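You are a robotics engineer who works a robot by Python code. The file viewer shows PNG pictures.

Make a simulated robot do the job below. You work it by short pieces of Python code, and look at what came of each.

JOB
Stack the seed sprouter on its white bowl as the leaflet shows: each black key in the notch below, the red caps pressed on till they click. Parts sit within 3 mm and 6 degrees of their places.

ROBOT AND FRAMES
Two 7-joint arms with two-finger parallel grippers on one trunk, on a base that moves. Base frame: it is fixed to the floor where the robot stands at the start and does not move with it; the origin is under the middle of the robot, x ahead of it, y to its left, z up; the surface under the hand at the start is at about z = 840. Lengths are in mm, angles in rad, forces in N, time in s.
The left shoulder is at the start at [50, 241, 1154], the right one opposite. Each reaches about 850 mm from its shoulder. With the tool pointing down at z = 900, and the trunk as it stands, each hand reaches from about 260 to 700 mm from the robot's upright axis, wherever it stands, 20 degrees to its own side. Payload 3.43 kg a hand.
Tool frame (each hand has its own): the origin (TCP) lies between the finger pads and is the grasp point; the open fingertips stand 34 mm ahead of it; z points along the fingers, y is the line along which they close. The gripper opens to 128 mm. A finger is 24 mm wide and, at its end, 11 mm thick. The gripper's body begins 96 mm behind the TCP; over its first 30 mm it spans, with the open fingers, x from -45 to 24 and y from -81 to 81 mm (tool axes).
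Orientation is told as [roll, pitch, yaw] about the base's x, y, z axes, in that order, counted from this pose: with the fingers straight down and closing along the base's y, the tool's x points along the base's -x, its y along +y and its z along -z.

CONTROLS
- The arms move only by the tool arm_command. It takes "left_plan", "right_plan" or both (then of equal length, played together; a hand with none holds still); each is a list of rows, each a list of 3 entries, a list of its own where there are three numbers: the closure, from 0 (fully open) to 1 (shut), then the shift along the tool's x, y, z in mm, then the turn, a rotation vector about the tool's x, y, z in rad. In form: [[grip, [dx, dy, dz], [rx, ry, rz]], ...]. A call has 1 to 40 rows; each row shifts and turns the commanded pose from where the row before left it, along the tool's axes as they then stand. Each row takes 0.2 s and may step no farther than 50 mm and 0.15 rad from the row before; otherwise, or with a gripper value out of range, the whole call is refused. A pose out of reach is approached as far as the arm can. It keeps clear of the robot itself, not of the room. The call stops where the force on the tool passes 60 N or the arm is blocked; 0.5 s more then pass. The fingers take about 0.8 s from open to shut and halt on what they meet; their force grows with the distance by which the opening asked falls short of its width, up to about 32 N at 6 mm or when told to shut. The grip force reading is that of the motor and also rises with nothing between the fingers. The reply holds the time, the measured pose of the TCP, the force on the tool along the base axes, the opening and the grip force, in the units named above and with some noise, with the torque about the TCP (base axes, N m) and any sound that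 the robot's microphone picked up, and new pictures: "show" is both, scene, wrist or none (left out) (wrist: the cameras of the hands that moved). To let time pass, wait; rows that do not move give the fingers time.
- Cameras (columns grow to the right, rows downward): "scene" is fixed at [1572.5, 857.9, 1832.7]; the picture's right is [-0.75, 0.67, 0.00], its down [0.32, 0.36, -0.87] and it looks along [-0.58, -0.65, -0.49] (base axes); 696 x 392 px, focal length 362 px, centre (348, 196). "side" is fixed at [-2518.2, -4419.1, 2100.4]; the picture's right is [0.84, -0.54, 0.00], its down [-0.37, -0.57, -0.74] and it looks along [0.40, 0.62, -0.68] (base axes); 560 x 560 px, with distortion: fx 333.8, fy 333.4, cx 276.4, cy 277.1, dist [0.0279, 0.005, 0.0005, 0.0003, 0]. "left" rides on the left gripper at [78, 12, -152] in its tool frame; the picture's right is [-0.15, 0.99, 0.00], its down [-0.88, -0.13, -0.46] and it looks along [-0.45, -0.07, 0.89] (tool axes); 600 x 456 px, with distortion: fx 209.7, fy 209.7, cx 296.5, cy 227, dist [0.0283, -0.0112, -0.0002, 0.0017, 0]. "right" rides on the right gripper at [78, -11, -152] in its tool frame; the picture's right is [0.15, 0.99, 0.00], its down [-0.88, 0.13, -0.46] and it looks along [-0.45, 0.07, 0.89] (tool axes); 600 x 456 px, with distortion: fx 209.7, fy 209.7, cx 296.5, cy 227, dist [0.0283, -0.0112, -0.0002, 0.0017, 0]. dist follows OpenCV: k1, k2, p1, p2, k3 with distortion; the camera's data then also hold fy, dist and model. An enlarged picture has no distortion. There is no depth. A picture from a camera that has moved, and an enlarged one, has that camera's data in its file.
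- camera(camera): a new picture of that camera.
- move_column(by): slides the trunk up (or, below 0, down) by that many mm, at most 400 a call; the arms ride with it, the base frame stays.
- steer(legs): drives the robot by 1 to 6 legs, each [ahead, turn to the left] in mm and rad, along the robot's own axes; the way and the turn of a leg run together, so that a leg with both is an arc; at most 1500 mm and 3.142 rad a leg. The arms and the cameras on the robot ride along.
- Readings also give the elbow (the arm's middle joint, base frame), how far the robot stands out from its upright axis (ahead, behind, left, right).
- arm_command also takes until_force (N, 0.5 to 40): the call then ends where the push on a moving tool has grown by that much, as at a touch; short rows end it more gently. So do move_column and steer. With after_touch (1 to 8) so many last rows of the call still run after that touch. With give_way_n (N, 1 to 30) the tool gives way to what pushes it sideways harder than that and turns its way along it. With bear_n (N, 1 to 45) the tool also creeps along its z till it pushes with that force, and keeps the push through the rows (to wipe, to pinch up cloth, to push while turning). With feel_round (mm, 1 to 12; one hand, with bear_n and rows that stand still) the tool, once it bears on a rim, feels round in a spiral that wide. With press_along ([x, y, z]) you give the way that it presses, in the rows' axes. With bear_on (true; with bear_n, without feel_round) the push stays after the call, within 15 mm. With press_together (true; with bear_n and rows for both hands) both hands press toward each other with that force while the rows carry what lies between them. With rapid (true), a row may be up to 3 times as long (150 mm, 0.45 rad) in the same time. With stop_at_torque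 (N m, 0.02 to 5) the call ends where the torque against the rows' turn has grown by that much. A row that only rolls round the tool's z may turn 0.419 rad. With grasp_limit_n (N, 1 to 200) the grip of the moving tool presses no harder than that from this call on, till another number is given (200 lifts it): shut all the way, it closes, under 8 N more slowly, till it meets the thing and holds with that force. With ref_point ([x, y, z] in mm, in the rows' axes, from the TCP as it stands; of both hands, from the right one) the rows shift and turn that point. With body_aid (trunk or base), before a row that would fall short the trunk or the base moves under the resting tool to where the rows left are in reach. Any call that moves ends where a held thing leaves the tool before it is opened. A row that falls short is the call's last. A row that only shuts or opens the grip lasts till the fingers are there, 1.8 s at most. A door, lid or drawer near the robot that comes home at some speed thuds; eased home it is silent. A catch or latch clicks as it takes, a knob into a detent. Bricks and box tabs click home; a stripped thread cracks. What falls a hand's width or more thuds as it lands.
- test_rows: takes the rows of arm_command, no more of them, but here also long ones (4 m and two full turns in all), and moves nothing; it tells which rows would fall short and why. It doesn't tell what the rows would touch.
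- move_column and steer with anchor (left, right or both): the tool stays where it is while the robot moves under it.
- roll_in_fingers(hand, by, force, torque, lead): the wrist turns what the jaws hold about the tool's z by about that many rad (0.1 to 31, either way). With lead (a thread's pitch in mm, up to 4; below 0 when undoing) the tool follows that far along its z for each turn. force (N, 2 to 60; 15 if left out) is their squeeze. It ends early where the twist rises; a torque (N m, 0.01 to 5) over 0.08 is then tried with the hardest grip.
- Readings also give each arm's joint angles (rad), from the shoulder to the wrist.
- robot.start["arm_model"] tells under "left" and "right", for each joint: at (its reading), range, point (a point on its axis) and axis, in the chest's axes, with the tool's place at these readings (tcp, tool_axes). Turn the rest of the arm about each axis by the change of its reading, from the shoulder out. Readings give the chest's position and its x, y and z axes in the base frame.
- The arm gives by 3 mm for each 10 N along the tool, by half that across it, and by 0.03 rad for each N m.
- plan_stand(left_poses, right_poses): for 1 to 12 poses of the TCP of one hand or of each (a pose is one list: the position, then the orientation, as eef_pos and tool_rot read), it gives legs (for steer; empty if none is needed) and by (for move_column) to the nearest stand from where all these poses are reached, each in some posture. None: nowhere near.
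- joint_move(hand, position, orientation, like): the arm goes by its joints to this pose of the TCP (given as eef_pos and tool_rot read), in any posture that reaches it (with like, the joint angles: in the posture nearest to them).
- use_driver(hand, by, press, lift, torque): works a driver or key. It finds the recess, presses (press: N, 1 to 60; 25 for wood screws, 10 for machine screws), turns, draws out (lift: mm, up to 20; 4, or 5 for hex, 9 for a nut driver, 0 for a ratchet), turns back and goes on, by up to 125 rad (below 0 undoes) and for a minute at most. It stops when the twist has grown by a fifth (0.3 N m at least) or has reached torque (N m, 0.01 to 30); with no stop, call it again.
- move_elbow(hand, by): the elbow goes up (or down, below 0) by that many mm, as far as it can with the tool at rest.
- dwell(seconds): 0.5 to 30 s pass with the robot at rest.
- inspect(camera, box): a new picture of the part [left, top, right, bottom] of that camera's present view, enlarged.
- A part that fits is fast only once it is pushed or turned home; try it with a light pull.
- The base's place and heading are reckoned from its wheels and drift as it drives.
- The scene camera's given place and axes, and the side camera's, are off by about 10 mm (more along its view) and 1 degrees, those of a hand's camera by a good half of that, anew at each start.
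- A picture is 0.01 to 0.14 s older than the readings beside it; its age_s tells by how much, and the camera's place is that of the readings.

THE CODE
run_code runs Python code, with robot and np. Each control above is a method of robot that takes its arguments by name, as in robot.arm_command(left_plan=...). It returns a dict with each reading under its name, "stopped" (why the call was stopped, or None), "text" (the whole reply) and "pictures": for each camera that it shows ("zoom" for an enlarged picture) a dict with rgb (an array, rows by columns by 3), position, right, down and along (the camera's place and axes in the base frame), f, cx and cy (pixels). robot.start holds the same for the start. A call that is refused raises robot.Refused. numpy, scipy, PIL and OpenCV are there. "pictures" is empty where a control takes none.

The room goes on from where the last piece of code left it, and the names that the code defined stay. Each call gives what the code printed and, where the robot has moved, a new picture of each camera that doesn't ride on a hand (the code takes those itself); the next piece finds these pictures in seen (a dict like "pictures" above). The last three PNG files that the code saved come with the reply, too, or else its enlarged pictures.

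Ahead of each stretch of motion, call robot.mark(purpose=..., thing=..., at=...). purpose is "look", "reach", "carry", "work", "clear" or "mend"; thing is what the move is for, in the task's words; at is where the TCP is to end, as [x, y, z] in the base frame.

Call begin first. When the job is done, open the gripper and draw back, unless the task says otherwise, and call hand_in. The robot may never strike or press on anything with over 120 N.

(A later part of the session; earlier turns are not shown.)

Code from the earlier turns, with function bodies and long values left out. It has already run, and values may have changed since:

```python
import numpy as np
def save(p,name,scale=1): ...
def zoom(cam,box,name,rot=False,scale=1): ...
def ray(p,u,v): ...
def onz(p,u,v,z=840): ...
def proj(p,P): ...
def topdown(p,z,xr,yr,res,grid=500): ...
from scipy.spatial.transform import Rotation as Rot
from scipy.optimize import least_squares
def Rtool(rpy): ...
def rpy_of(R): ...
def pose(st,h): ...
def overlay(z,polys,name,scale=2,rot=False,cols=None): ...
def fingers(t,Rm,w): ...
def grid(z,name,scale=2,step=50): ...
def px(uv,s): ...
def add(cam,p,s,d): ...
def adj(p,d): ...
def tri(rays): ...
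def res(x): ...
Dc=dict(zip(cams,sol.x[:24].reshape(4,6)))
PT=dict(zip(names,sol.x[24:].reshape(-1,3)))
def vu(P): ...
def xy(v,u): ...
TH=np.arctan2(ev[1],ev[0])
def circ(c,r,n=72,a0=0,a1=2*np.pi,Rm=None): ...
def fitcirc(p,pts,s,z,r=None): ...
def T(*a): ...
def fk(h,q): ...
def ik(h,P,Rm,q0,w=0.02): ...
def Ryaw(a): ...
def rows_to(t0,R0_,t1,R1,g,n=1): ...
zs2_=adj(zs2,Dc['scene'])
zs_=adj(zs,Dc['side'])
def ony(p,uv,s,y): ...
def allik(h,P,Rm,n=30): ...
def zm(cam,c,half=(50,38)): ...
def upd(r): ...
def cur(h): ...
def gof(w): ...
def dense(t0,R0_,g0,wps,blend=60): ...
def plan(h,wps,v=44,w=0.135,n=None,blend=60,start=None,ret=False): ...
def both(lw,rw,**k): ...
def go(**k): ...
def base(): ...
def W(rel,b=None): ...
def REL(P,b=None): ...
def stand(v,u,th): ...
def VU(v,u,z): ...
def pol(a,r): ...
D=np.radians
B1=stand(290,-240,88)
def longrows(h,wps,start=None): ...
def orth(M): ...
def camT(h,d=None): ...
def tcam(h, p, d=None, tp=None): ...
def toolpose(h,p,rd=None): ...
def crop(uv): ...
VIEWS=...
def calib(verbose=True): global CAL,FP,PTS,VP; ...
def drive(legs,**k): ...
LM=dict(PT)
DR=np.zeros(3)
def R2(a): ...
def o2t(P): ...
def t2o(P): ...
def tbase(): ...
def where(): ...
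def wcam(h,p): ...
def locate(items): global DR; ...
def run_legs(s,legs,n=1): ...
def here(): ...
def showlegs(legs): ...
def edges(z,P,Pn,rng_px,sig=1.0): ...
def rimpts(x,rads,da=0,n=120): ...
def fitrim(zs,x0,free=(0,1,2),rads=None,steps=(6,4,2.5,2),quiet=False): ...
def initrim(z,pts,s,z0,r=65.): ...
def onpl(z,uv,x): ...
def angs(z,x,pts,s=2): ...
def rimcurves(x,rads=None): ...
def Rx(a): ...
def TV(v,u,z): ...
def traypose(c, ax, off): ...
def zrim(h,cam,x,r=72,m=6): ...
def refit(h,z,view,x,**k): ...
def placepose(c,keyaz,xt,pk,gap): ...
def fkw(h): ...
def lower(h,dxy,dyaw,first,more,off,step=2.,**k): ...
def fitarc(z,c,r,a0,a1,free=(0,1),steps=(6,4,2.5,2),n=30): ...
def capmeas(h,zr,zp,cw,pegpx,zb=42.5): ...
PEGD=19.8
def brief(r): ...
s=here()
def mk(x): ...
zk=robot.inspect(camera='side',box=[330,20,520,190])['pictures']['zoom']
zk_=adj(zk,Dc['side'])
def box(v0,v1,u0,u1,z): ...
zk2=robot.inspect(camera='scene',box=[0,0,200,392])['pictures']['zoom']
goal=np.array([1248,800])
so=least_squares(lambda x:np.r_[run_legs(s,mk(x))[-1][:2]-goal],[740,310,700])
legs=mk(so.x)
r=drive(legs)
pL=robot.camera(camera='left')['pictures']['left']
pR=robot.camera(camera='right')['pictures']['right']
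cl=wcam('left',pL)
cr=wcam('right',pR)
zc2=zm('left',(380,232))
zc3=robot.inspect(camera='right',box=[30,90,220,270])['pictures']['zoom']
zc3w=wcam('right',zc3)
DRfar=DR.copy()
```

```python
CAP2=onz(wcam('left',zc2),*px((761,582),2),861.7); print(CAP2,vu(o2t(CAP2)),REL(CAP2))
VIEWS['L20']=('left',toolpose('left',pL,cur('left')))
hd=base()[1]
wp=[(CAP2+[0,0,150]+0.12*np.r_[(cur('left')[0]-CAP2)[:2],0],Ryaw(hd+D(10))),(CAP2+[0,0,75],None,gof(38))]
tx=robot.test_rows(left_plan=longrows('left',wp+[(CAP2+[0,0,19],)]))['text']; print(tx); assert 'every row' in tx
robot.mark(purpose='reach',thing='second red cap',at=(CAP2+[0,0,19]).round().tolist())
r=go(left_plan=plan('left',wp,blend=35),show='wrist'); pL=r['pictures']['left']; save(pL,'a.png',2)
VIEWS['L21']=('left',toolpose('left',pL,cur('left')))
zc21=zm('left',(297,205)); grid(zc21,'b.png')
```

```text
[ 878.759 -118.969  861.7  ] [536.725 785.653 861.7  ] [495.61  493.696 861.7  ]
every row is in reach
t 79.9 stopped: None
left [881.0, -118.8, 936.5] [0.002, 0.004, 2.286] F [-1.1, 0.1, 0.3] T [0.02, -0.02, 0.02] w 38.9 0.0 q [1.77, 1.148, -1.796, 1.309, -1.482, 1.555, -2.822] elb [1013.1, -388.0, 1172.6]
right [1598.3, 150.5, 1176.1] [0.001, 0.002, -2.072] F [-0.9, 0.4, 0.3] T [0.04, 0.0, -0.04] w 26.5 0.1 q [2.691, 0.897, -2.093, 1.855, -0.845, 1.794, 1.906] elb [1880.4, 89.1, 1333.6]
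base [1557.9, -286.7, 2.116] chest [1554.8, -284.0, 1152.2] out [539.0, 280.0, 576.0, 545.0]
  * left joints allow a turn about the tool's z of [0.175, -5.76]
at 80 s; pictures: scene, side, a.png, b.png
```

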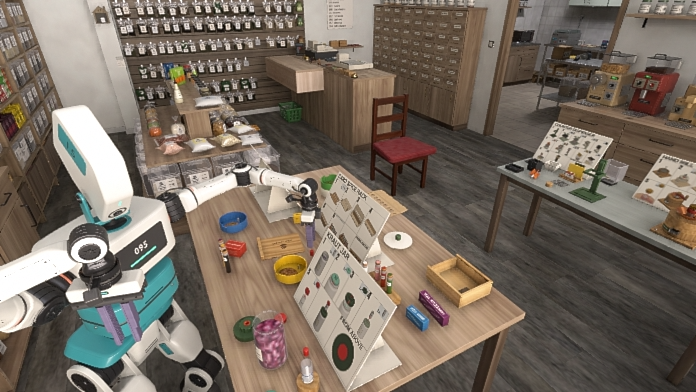

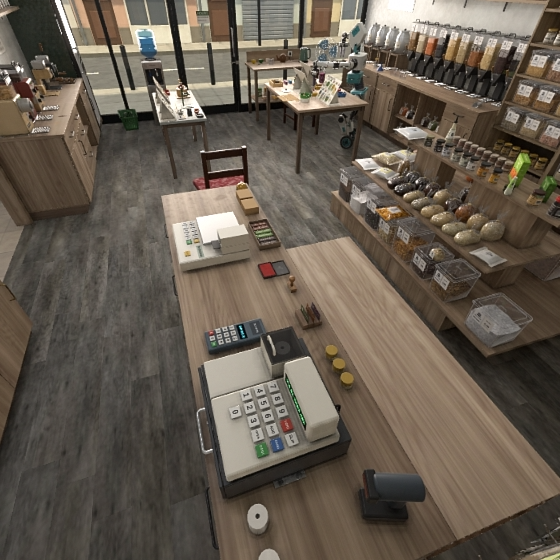

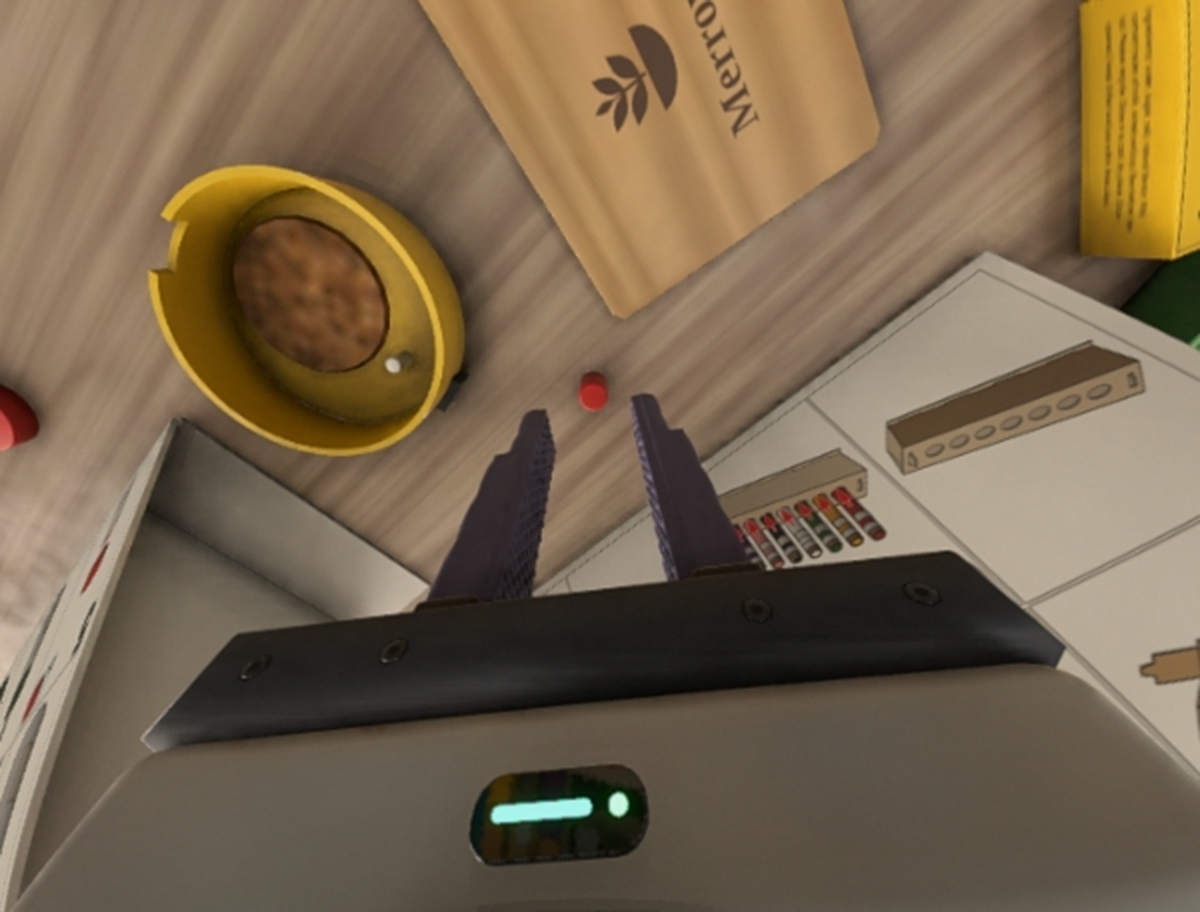

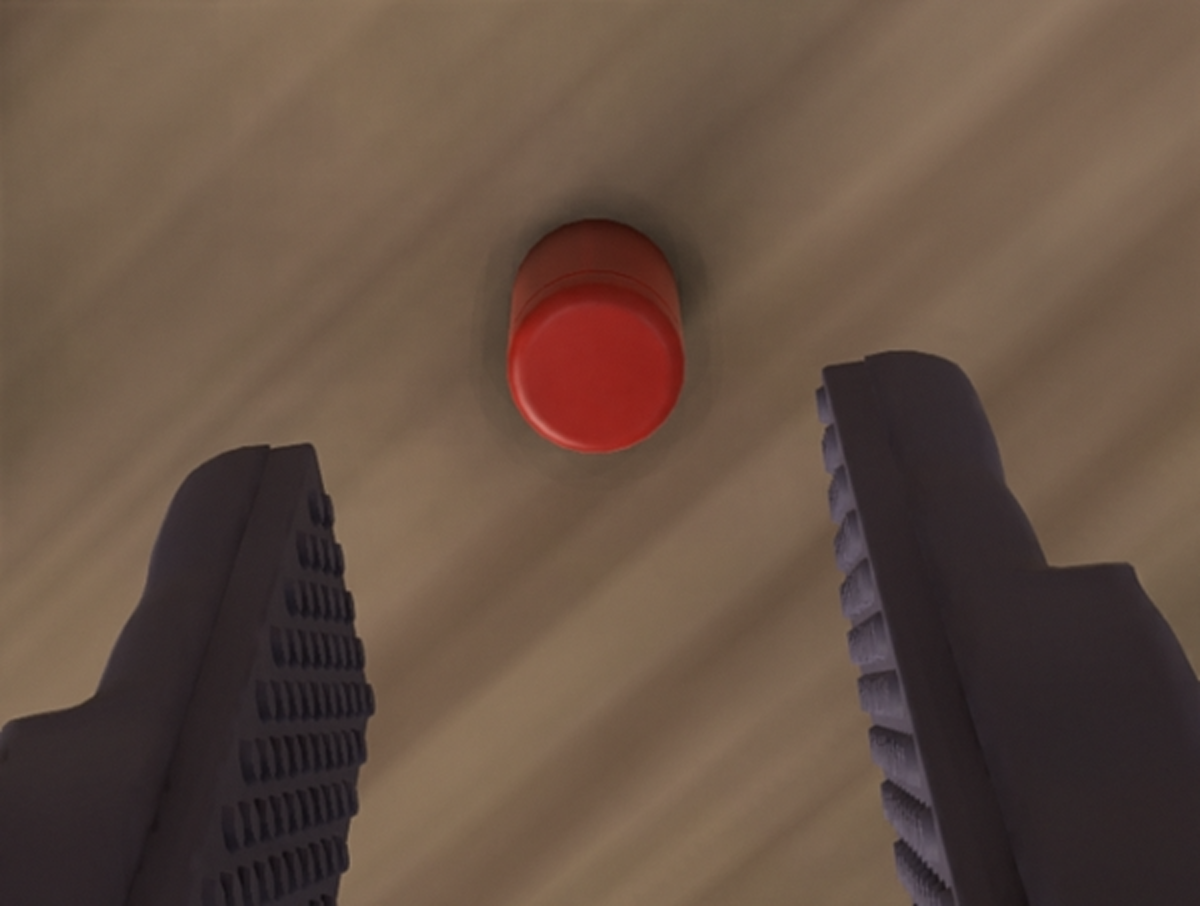

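```python
lw=wcam('left',pL); YEL=initrim(lw,[(250,165),(149,272),(340,456),(200,385),(385,215),(415,430)],2,884)
zy=zrim('left',lw,YEL); yw=wcam('left',zy); xy_=fitrim(yw,YEL,steps=(12,8,6,4,2,2)); overlay(yw,rimcurves(xy_),'a.png')
t,Rm=toolpose('left',pL,cur('left')); ct=Rm.T@(onz(wcam('left',zc21),*px((597,370),2),xy_[2]-21.8)-t); print('cap top in tool',ct, 'by two views',Rm.T@(tri([ray(wcam('left',zc21),*px((597,370),2)),ray(tcam('left',zc2,tp=VIEWS['L20'][1]),*px((761,582),2))])-t))
zt=tcam('left',zc21); a1=fitarc(zt,ct+[0,0,1.5],8.5,110,250); a2=fitarc(zt,ct+[0,0,23],8.5,-60,60)
d=np.r_[(a1[:2]+a2[:2])/2,ct[2]-19.5]; print(d)
assert np.linalg.norm(d[:2])<5 and 50<d[2]<62
t,Rm=cur('left')
r=go(left_plan=plan('left',[(t+Rm@d,None,gof(27))],v=25)+[[1.0,[0,0,0],[0,0,0]]],show='wrist')
z=zm('left',(297,215)); overlay(tcam('left',z),[circ([0,0,21],8.5),circ([0,0,42.5],8.5)],'b.png');
```

```text
rim [1017.69  -79.72  884.39] tilt [0. 0.] n 224 med 0.26
cap top in tool [ 0.528  0.889 74.087] by two views [ 0.852  0.85  72.627]
arc [ 0.23  0.6  75.59  8.5 ] 26 0.16
arc [ 0.3   0.69 97.09  8.5 ] 30 0.05
[ 0.264  0.645 54.587]
t 81.9 stopped: None
left [878.9, -120.7, 881.2] [-0.002, 0.002, 2.294] F [0.1, 0.5, -0.6] T [-0.01, -0.02, -0.02] w 15.9 32.2 q [1.656, 1.15, -1.81, 1.304, -1.492, 1.424, -2.819] elb [1013.1, -385.2, 1160.7]
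right [1598.3, 150.4, 1176.1] [0.001, 0.002, -2.072] F [0.7, 0.0, 0.6] T [0.01, 0.02, -0.02] w 26.5 0.0 q [2.691, 0.897, -2.093, 1.855, -0.845, 1.794, 1.906] elb [1880.4, 89.1, 1333.6]
base [1557.9, -286.6, 2.116] chest [1554.8, -284.0, 1152.2] out [538.0, 280.0, 576.0, 545.0]
  * left joints allow a turn about the tool's z of [0.175, -5.76]
at 82 s; pictures: scene, side, a.png, b.png
```

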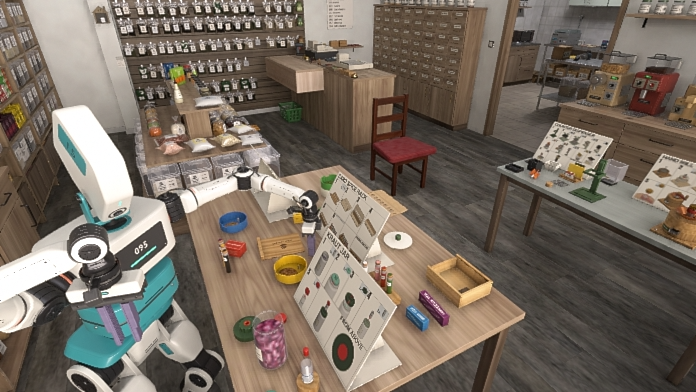

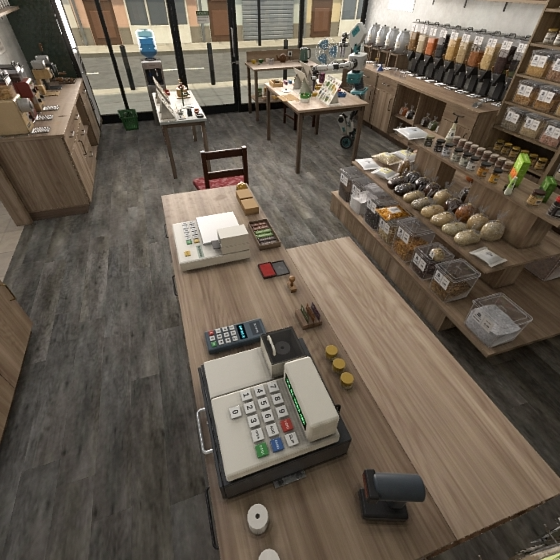

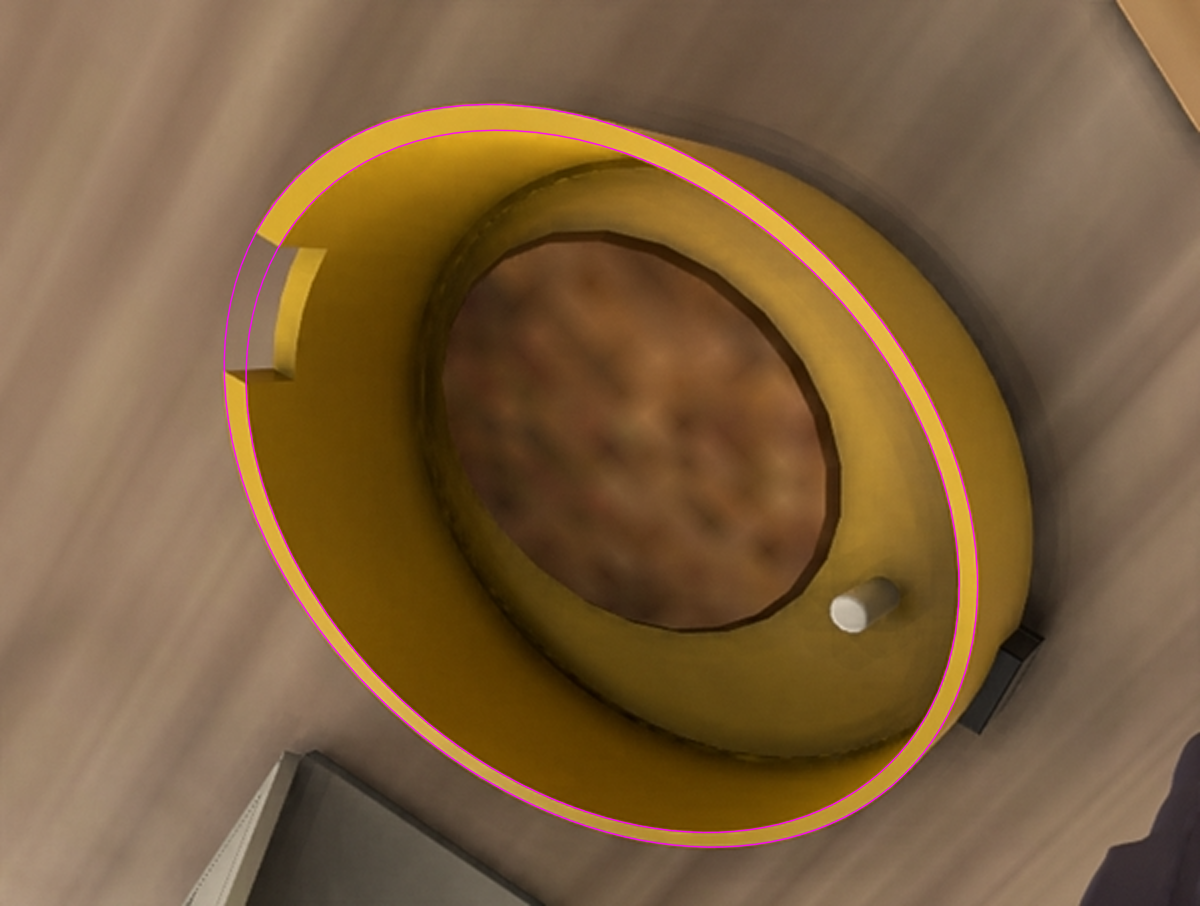

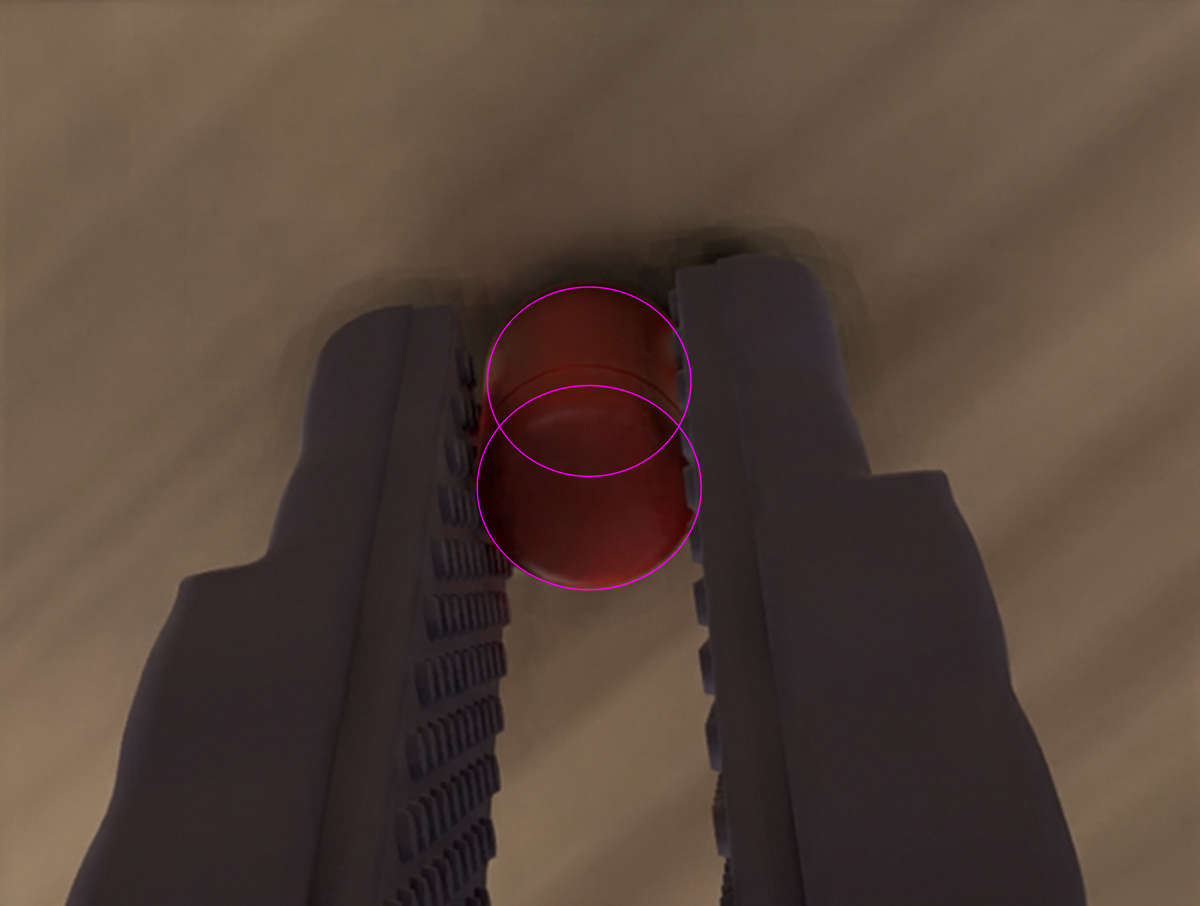

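```python
ny=angs(yw,xy_,[(256,233),(225,372)])
xx=xy_.copy(); xx[2]-=PEGD; angs(yw,xx,[(849,613),(849,613)])
YELt=o2t(xy_[:3]); nyt=ny+DR[2]; print(vu(YELt),np.degrees(nyt-TH))
t,Rm=cur('left'); hd=base()[1]
robot.mark(purpose='carry',thing='second red cap',at=W([300,250,1160]).round().tolist())
wp=[(t+[0,0,130],),(W([300,250,1160]),Ryaw(hd+D(10)))]
r=go(left_plan=plan('left',wp,blend=50))
robot.mark(purpose='reach',thing='yellow tray',at=(xy_[:3]+pol(ny+np.pi+D(46),62.7)+[0,0,6]).round().tolist())
r=drive([[0,D(212)-here()[2]]])
pR=robot.camera(camera='right')['pictures']['right']; save(pR,'b.png',2)
```

```text
pts r [64.9 64.8] dir -3.48 width 25.6
 pts r [36.2 36.2] dir 177.18 width 0.0
[660.898 859.289 884.393] 11.413325828347569
t 85.0 stopped: None
left [1189.4, -161.5, 1161.4] [0.0, -0.001, 2.286] F [0.7, 0.5, -0.6] T [0.0, 0.0, 0.02] w 15.9 32.0 q [2.281, 1.031, -1.487, 2.073, -0.876, 1.965, -1.772] elb [1036.3, -383.4, 1269.7]
right [1598.3, 150.5, 1176.1] [0.001, 0.002, -2.072] F [-1.3, 0.9, 0.4] T [0.01, 0.03, -0.01] w 26.5 0.1 q [2.69, 0.899, -2.094, 1.859, -0.846, 1.791, 1.908] elb [1882.6, 89.9, 1332.1]
base [1557.9, -286.7, 2.116] chest [1555.9, -285.1, 1153.7] out [421.0, 280.0, 559.0, 545.0]
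  * left joints allow a turn about the tool's z of [1.222, -5.061]
t 88.6 stopped: None
left [1341.2, -606.4, 1161.0] [0.0, -0.003, -2.69] F [-0.2, -0.3, -0.5] T [0.0, -0.05, -0.01] w 15.9 32.2 q [2.279, 1.033, -1.485, 2.072, -0.878, 1.965, -1.773] elb [1519.5, -810.9, 1271.2]
right [1146.4, -127.6, 1177.4] [0.001, 0.001, -0.765] F [0.9, 0.6, 0.1] T [-0.03, 0.01, -0.01] w 26.5 0.0 q [2.688, 0.899, -2.093, 1.859, -0.846, 1.791, 1.908] elb [1279.7, 130.6, 1336.2]
base [1555.7, -284.2, -2.858] chest [1555.8, -285.1, 1153.7] out [421.0, 280.0, 559.0, 545.0]
stand v,u,th [1233.  800.] -148.9
at 89 s; pictures: scene, side, b.png
```

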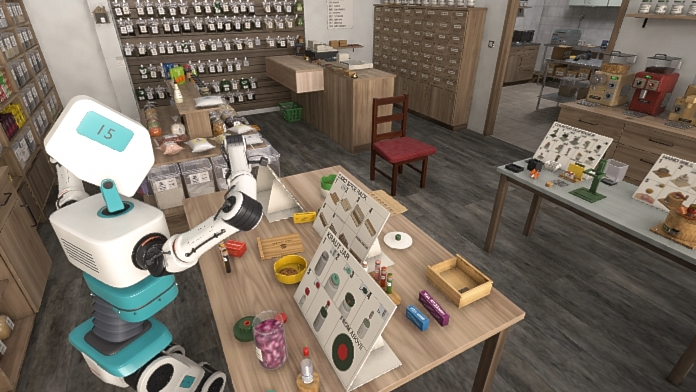

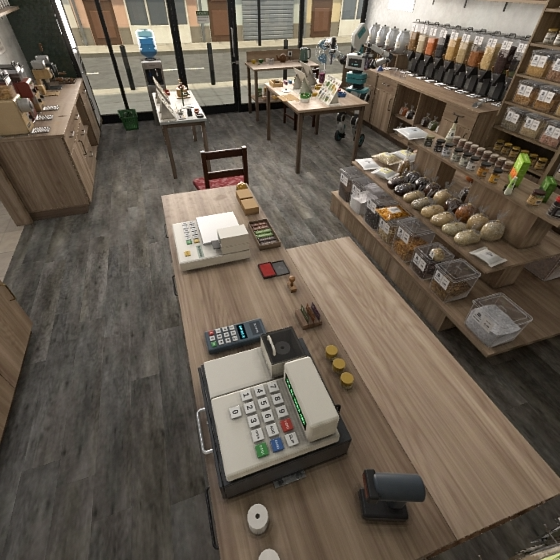

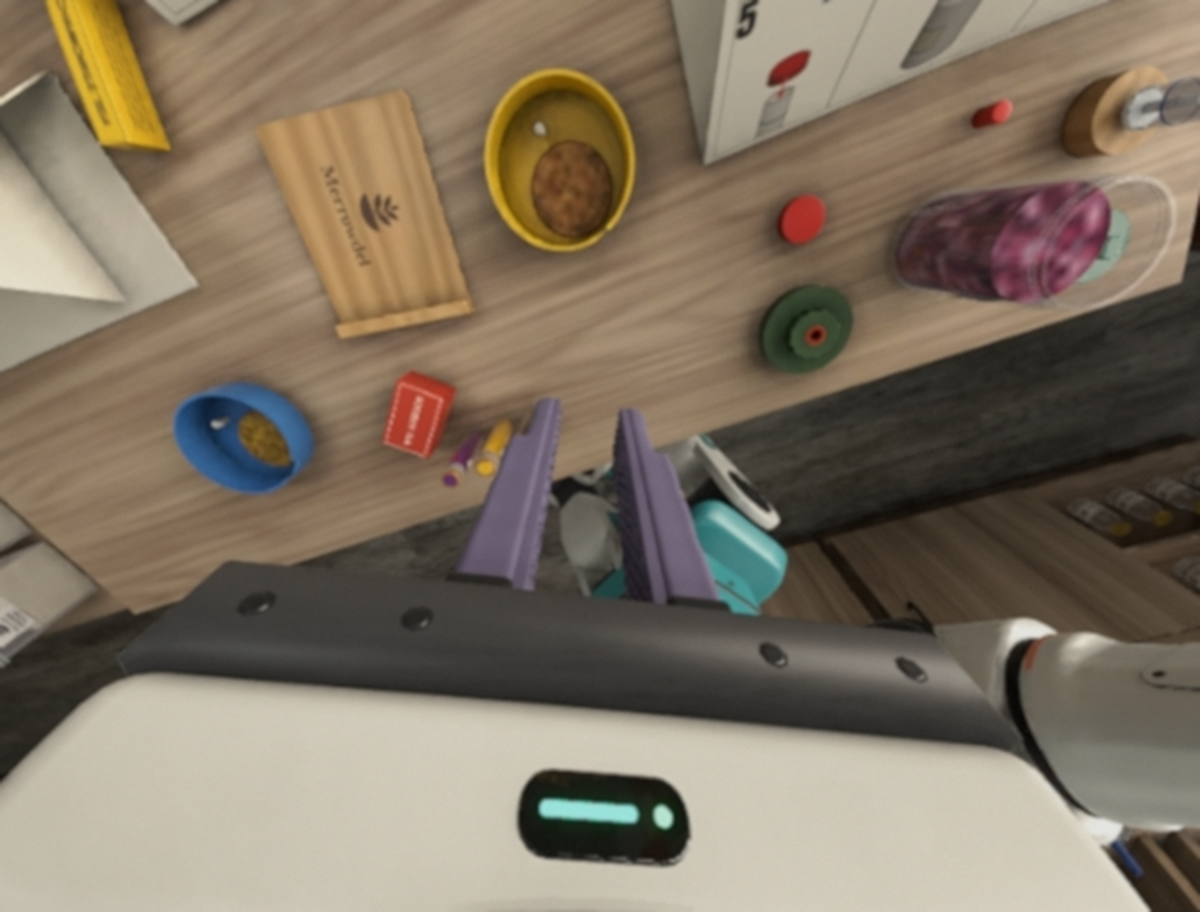

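```python
cr=wcam('right',pR)
LM['yel']=YELt
Y2=initrim(cr,[(560,68),(484,160),(560,251),(635,160),(505,95),(615,95)],2,884)
zy2=zrim('right',cr,Y2); yw2=wcam('right',zy2); xy2=fitrim(yw2,Y2,steps=(12,8,6,4,2,2)); overlay(yw2,rimcurves(xy2),'a.png')
locate([(cr,proj(cr,xy2[:3])[0],np.r_[YELt[:2],xy2[2]]),(cr,px((199,287),2),LM['sprbL']),(cr,px((706,164),2),LM['krBm']),(cr,px((1003,110),2),LM['cap3']),(cr,px((1183,283),2),LM['c4'])])
zc3b=robot.inspect(camera='right',box=[430,20,600,170])['pictures']['zoom']; grid(zc3b,'b.png')
def truecam(c,dr):
    q=dict(c); M=np.eye(3); M[:2,:2]=R2(dr[2]); q['position']=M@c['position']+np.r_[dr[:2],0]
    for k in('right','down','along'): q[k]=M@c[k]
    return q
c3a=truecam(zc3w,DRfar); c3b=truecam(wcam('right',zc3b),DR)
```

```text
rim [1022.34  -70.28  883.39] tilt [0. 0.] n 228 med 0.33
drift [-50.3 -87.2] 1.96 res [-2.  -0.4  1.6 -1.7 -1.7  1.5 -2.1  0.4  4.2  0.3]
stand v,u,th [1230.  797.] -148.0
at 89 s; pictures: a.png, b.png
```

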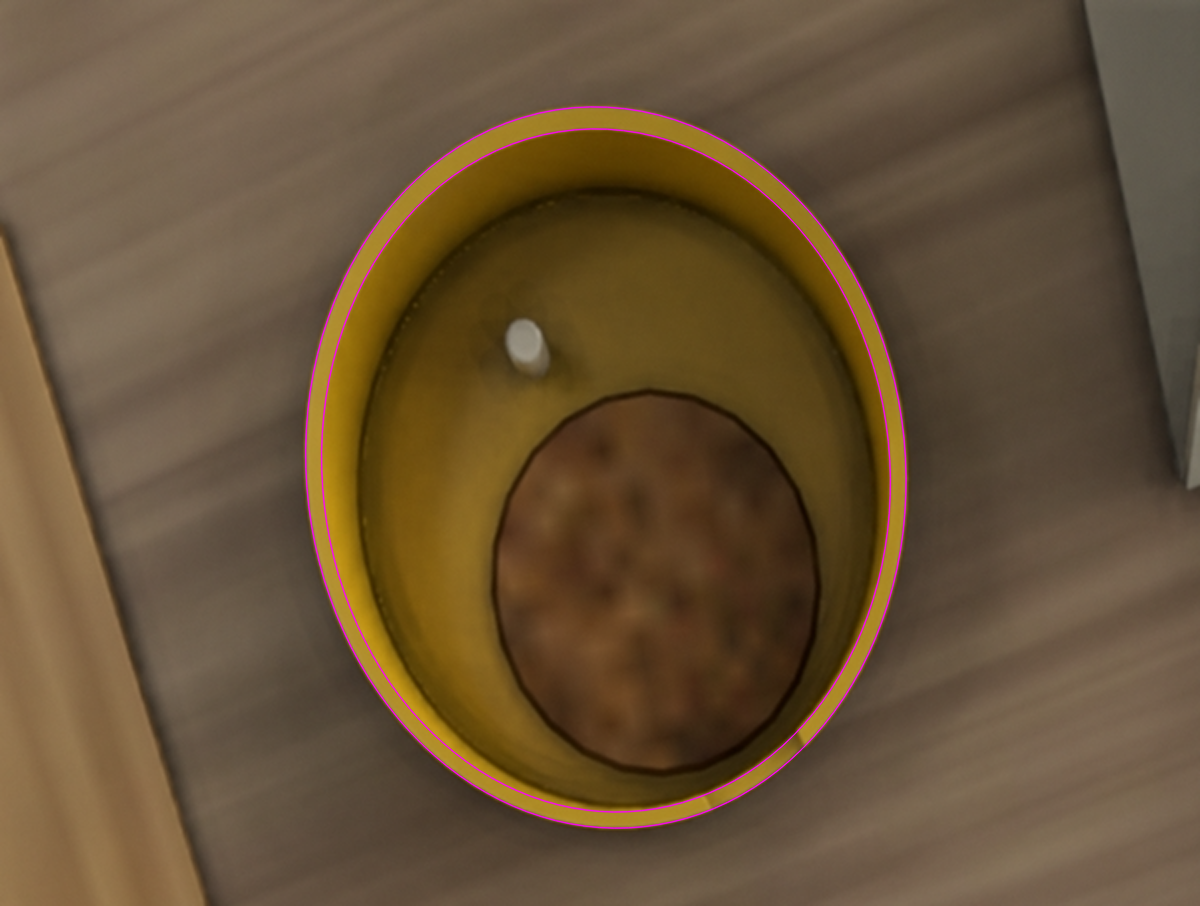

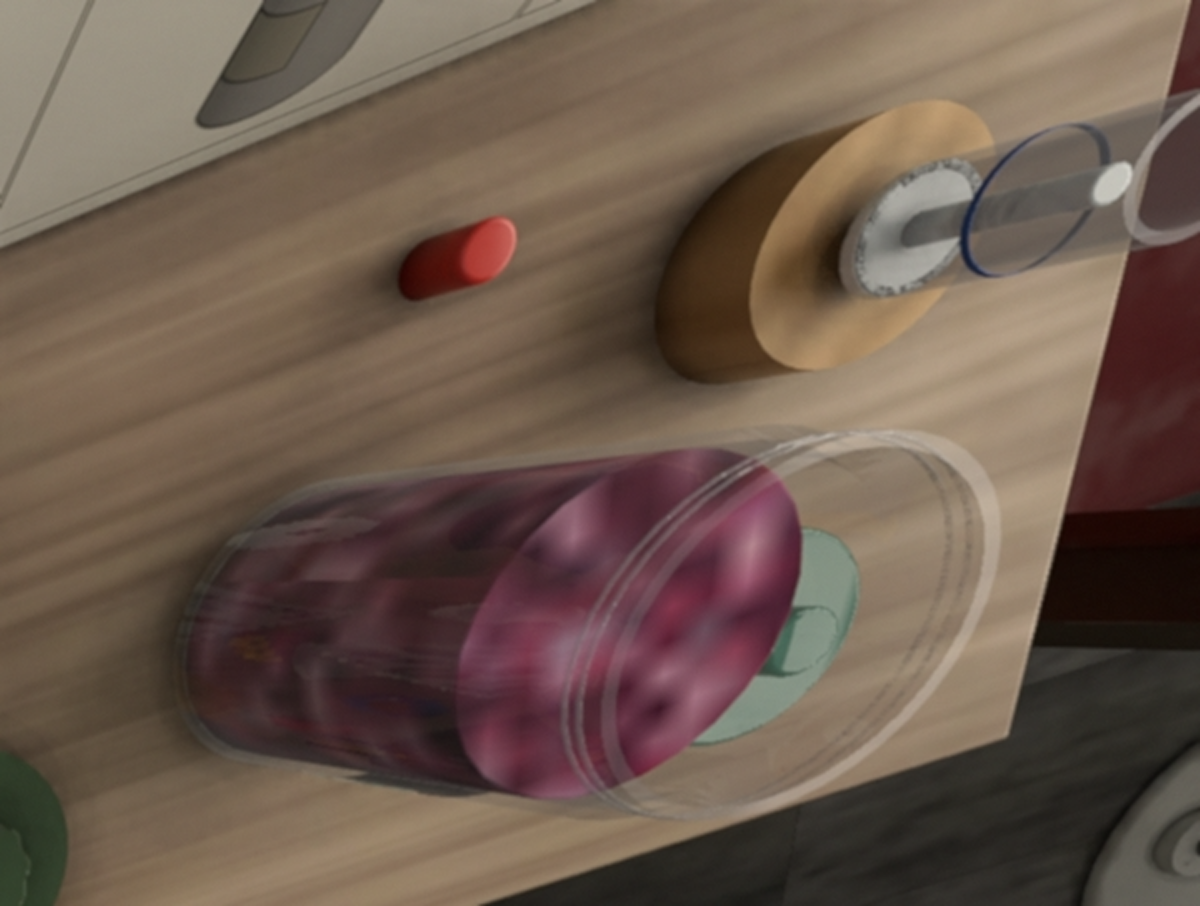

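```python
CAP3=T((c3a,(528,445),2),(c3b,(489,250),2)); AIR=T((c3a,(335,187),2),(c3b,(1112,184),2)); print('cap3',vu(CAP3),'airlock tube top',vu(AIR))
for H in (1000,1010,1020,1030):
    a,_=fitcirc(c3a,[(400,590),(490,506),(600,560),(677,670),(590,740),(470,690)],2,H); b,_=fitcirc(c3b,[(600,700),(700,490),(880,432),(999,520),(900,725),(690,818)],2,H); print(H,vu(a[:2]).round(),a[2].round(),vu(b[:2]).round(),b[2].round())
print('airlock top',[vu(onz(c3a,*px((289,190),2),H)).round() for H in (950,960,970,980)])
ny2=angs(yw2,xy2,[(710,809),(806,745)]); print(np.degrees(nyt-DR[2]))
ny2=(ny2+nyt-DR[2])/2
ga=ny2+np.pi+D(46); gp=np.r_[xy2[:2],890]+pol(ga,62.7); Rg=Rx(ga-np.pi/2)
wp=[(gp+[0,0,130]+0.1*np.r_[(cur('right')[0]-gp)[:2],0],Rg),(gp+[0,0,60],),(gp,)]
tx=robot.test_rows(right_plan=longrows('right',wp))['text']; print(tx); assert 'every row' in tx
q,e=ik('right',REL(gp)-[0,0,1154],Rot.from_rotvec([0,0,-base()[1]]).as_matrix()@Rg,np.array([1.9,0.9,-2.0,1.5,-1.4,1.4,1.7])); print(q,e,vu(o2t(W(fk('right',q)[2][3]+[0,0,1154]))))
r=go(right_plan=plan('right',wp,v=38,blend=40),show='wrist'); pR=r['pictures']['right']; save(pR,'a.png',2)
zy3=zrim('right',wcam('right',pR),xy2); t,Rm=cur('right')
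xt=fitrim(tcam('right',zy3),Rm.T@(xy2[:3]-t),steps=(14,10,6,4,2,2)); overlay(tcam('right',zy3),rimcurves(xt),'b.png');
```

```text
cap3 [ 751.833 1236.058  860.755] airlock tube top [ 787.529 1337.789  923.933]
1000 [ 850. 1198.] 42.0 [ 847. 1199.] 43.0
1010 [ 859. 1202.] 41.0 [ 843. 1189.] 42.0
1020 [ 869. 1205.] 39.0 [ 839. 1179.] 41.0
1030 [ 879. 1209.] 38.0 [ 835. 1169.] 39.0
airlock top [array([ 797., 1337.,  950.]), array([ 807., 1336.,  960.]), array([ 816., 1336.,  970.]), array([ 826., 1335.,  980.])]
 pts r [64.9 65.1] dir -4.41 width 25.9
-4.3087277458971895
every row is in reach
[ 1.816  0.894 -2.02   1.531 -1.403  1.324  1.709] 1.834988954547816e-06 [ 765.153 1062.266 1196.15 ]
t 91.4 stopped: None
left [1341.2, -606.5, 1161.0] [0.0, -0.003, -2.69] F [-0.4, 0.6, -0.2] T [0.0, 0.03, 0.0] w 15.9 32.3 q [2.279, 1.033, -1.485, 2.07, -0.878, 1.967, -1.773] elb [1519.5, -810.9, 1271.2]
right [974.1, -112.2, 890.8] [-0.001, -0.001, -0.844] F [-0.5, -0.7, -0.6] T [0.04, 0.02, -0.02] w 26.5 0.1 q [1.916, 0.852, -2.176, 1.524, -1.316, 1.25, 1.688] elb [1179.4, 88.4, 1213.9]
base [1555.7, -284.3, -2.858] chest [1555.8, -285.1, 1153.4] out [579.0, 280.0, 559.0, 536.0]
  * right joints allow a turn about the tool's z of [1.396, -4.712]
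rim [-0.17 62.07  5.89] tilt [0. 0.] n 201 med 0.34
at 91 s; pictures: scene, side, a.png, b.png
```

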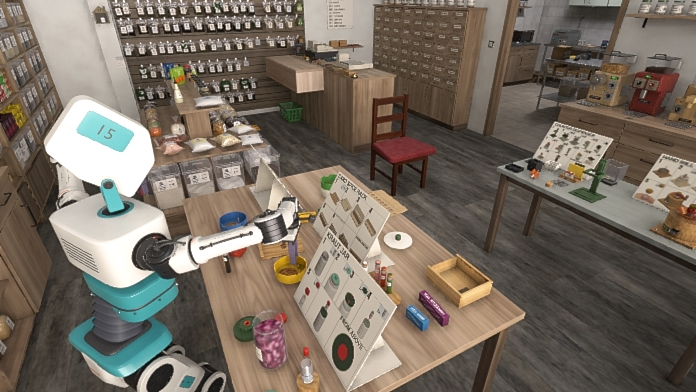

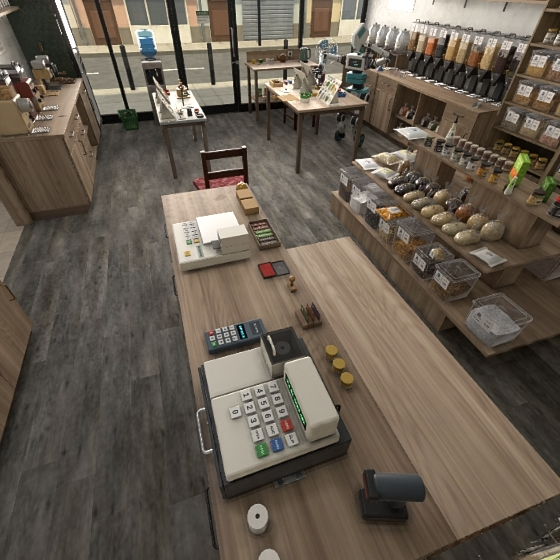

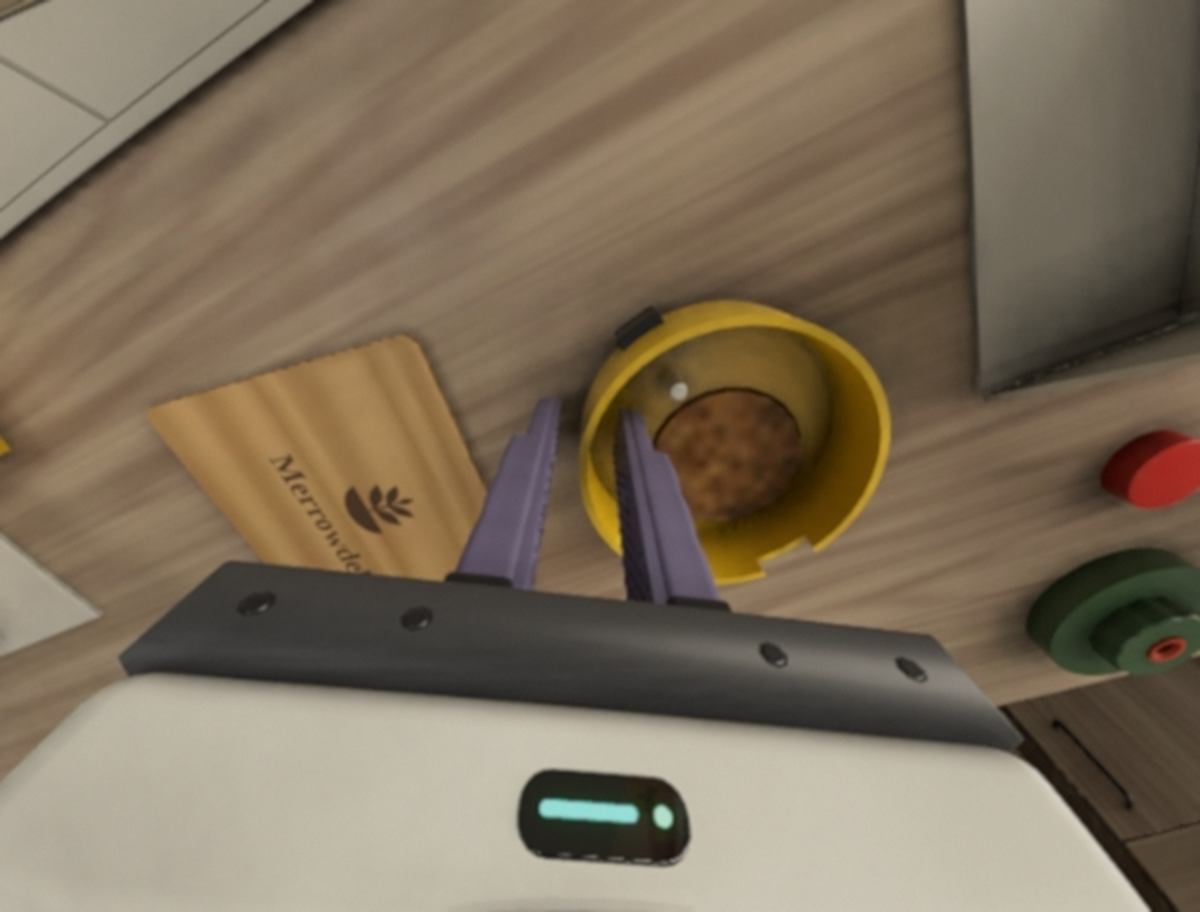

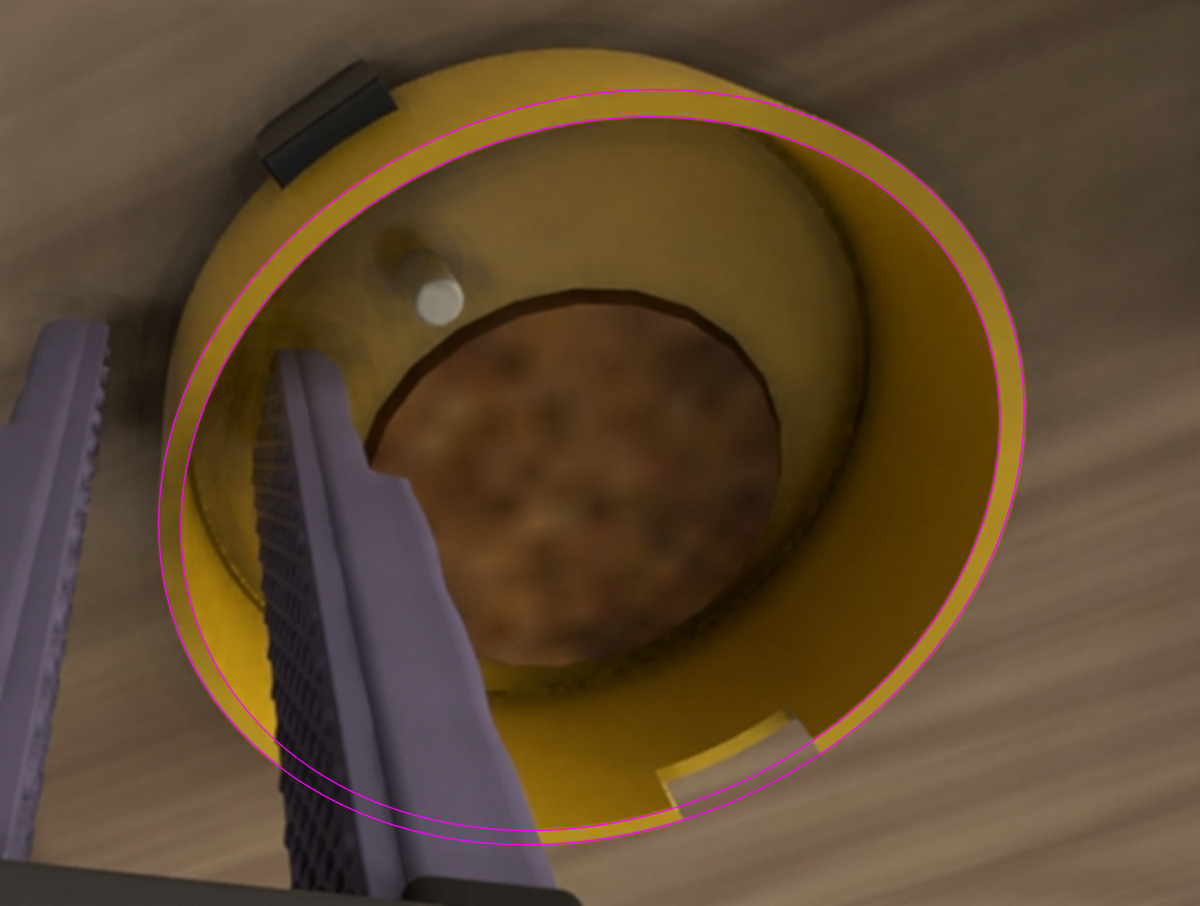

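```python
hd=base()[1]; t,Rm=cur('right')
robot.mark(purpose='carry',thing='yellow tray',at=W([380,-220,1195]).round().tolist())
r=go(right_plan=[[1.0,[0,0,0],[0,0,0]]])
a0=ga-np.pi/2; aE=hd+np.pi+D(-95)
while aE<a0: aE+=2*np.pi
print('turn',np.degrees(aE-a0))
wp=[(t+[0,0,90],),(W([450,-290,1120]),Rx(a0+(aE-a0)*0.5)),(W([380,-220,1195]),Rx(aE))]
def rollonly(rows):
    for rw in rows: rw[2][0]=rw[2][1]=0.0
    return rows
tx=robot.test_rows(right_plan=longrows('right',wp))['text']; print(tx); assert 'every row' in tx
try: r=go(right_plan=rollonly(plan('right',wp,w=0.22,blend=40)),show='wrist')
except robot.Refused as e:
    print('refused',e); r=go(right_plan=plan('right',wp,blend=40),show='wrist')
ybox=[280,135,460,300]
zy4=robot.inspect(camera='right',box=ybox)['pictures']['zoom']
xt4=fitrim(tcam('right',zy4),xt,steps=(10,6,4,2,2),free=(0,1,2,3,4)); overlay(tcam('right',zy4),rimcurves(xt4),'a.png')
s=here(); s[2]%=2*np.pi
def mk(x): return [[0,D(274)-s[2]],[x[0],0],[x[1]*D(94),-D(94)],[x[2],0],[78*D(92),-D(92)]]
goal=np.array([292,-237])
so=least_squares(lambda x:np.r_[run_legs(s,mk(x))[-1][:2]-goal,0.3*(x[1]-305)],[790,305,600]); legs=mk(so.x); showlegs(legs)
```

```text
t 92.2 stopped: None
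left [1341.3, -606.6, 1160.9] [0.0, -0.003, -2.69] F [-0.6, 0.4, 0.4] T [0.0, 0.02, -0.01] w 15.9 31.9 q [2.279, 1.033, -1.485, 2.07, -0.878, 1.967, -1.773] elb [1519.5, -810.9, 1271.2]
right [974.3, -112.2, 890.9] [-0.001, -0.001, -0.844] F [-0.3, 0.1, 0.3] T [0.01, -0.02, -0.04] w 2.1 32.1 q [1.916, 0.852, -2.176, 1.524, -1.316, 1.25, 1.689] elb [1179.4, 88.4, 1213.9]
base [1555.7, -284.3, -2.858] chest [1555.9, -285.2, 1153.4] out [579.0, 280.0, 559.0, 536.0]
  * left_mean force [0.17, -0.06, -0.08]
  * right_mean force [0.16, -0.14, 0.54]
  * right joints allow a turn about the tool's z of [1.396, -4.712]
turn 149.61051628693056
every row is in reach
refused row 4 steps farther than a row can; nothing moved
t 97.3 stopped: None
left [1341.0, -606.4, 1161.0] [0.0, -0.003, -2.69] F [-0.4, 0.6, -0.4] T [-0.02, 0.01, -0.02] w 15.8 31.9 q [2.279, 1.033, -1.485, 2.072, -0.878, 1.965, -1.773] elb [1519.5, -810.9, 1271.2]
right [1129.6, -180.2, 1194.3] [-0.001, -0.007, 1.762] F [-0.4, 0.1, -1.1] T [0.0, -0.08, 0.01] w 2.1 31.7 q [2.405, 0.77, -1.756, 1.709, -0.918, 1.888, -0.496] elb [1226.1, 81.4, 1327.1]
base [1555.7, -284.3, -2.858] chest [1555.6, -285.1, 1153.7] out [447.0, 280.0, 559.0, 510.0]
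  * right joints allow a turn about the tool's z of [3.84, -2.443]
rim [ 0.52 62.62  5.46] tilt [0.003 0.002] n 186 med 0.26
[[0, np.float64(1.083)], [790, 0], [500, np.float64(-1.641)], [611, 0], [125, np.float64(-1.606)]]
[[1230.4  796.9 -148. ]
 [1230.4  796.9  -86. ]
 [1285.5    8.6  -86. ]
 [ 981.3 -317.7 -180. ]
 [ 370.  -317.7 -180. ]
 [ 292.  -237.  -272. ]]
at 97 s; pictures: scene, side, a.png
```

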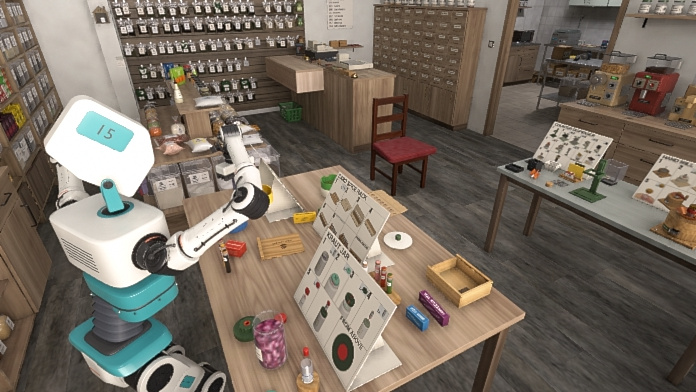

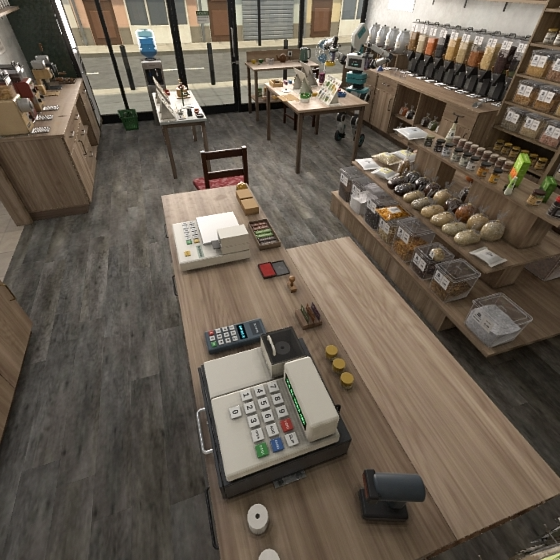

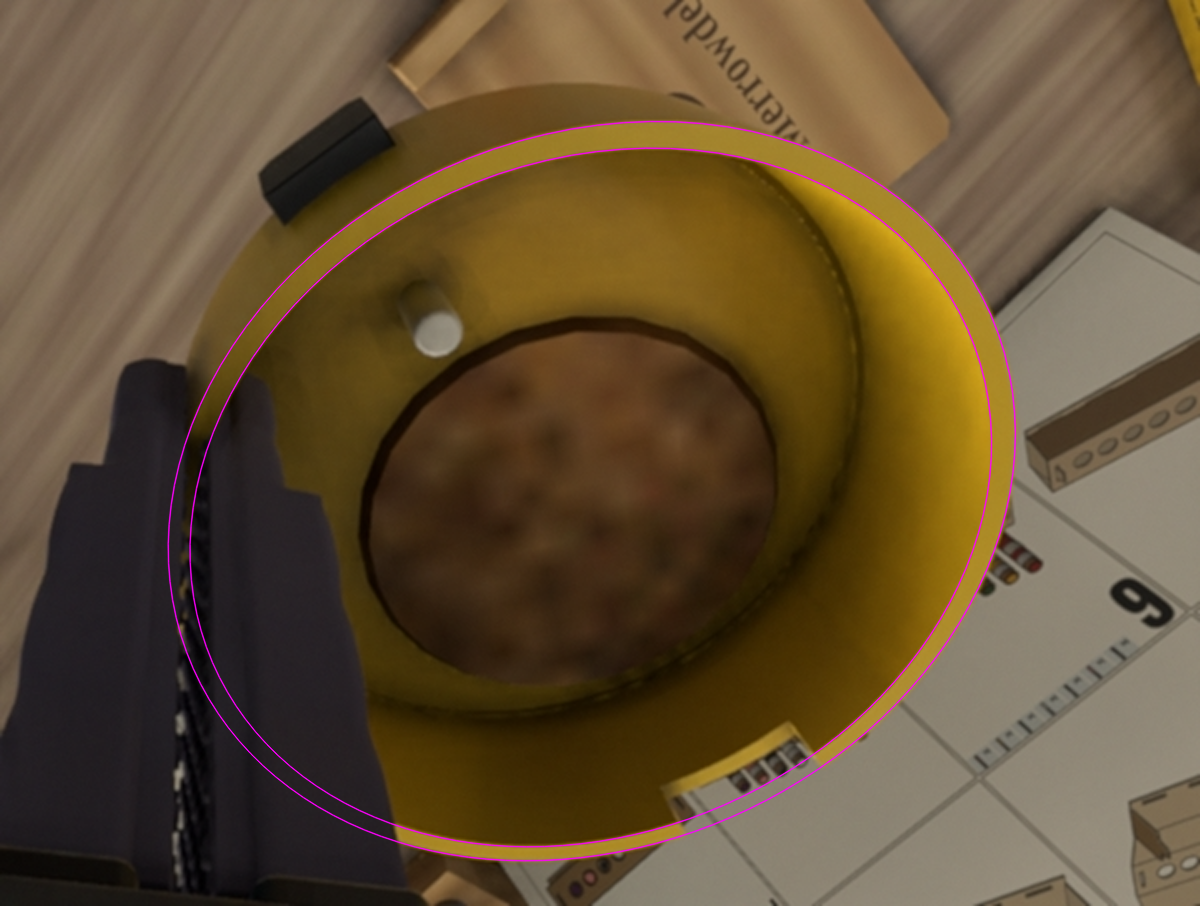

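```python
robot.mark(purpose='carry',thing='yellow tray and second red cap, to the bowl',at=t2o(W([380,-220,1195],B1)).round().tolist())
r=drive(legs)
pL=robot.camera(camera='left')['pictures']['left']; save(pL,'a.png',2)
pR=robot.camera(camera='right')['pictures']['right']; save(pR,'b.png',2)
```

```text
t 115.3 stopped: None
left [193.7, -641.8, 1161.2] [0.0, -0.002, 1.452] F [-0.3, -0.3, 0.0] T [-0.02, 0.01, 0.02] w 15.8 32.0 q [2.274, 1.035, -1.482, 2.072, -0.88, 1.967, -1.773] elb [-74.9, -677.8, 1270.6]
right [666.0, -694.4, 1193.4] [-0.001, -0.007, -0.375] F [-0.1, -0.3, -1.0] T [-0.07, 0.0, -0.03] w 2.1 32.1 q [2.4, 0.773, -1.751, 1.71, -0.922, 1.888, -0.494] elb [834.6, -917.2, 1324.4]
base [347.2, -995.2, 1.28] chest [349.9, -995.9, 1153.1] out [446.0, 280.0, 560.0, 510.0]
  * cut short leg 3
stand v,u,th [ 260. -215.] 89.1
at 115 s; pictures: scene, side, a.png, b.png
```

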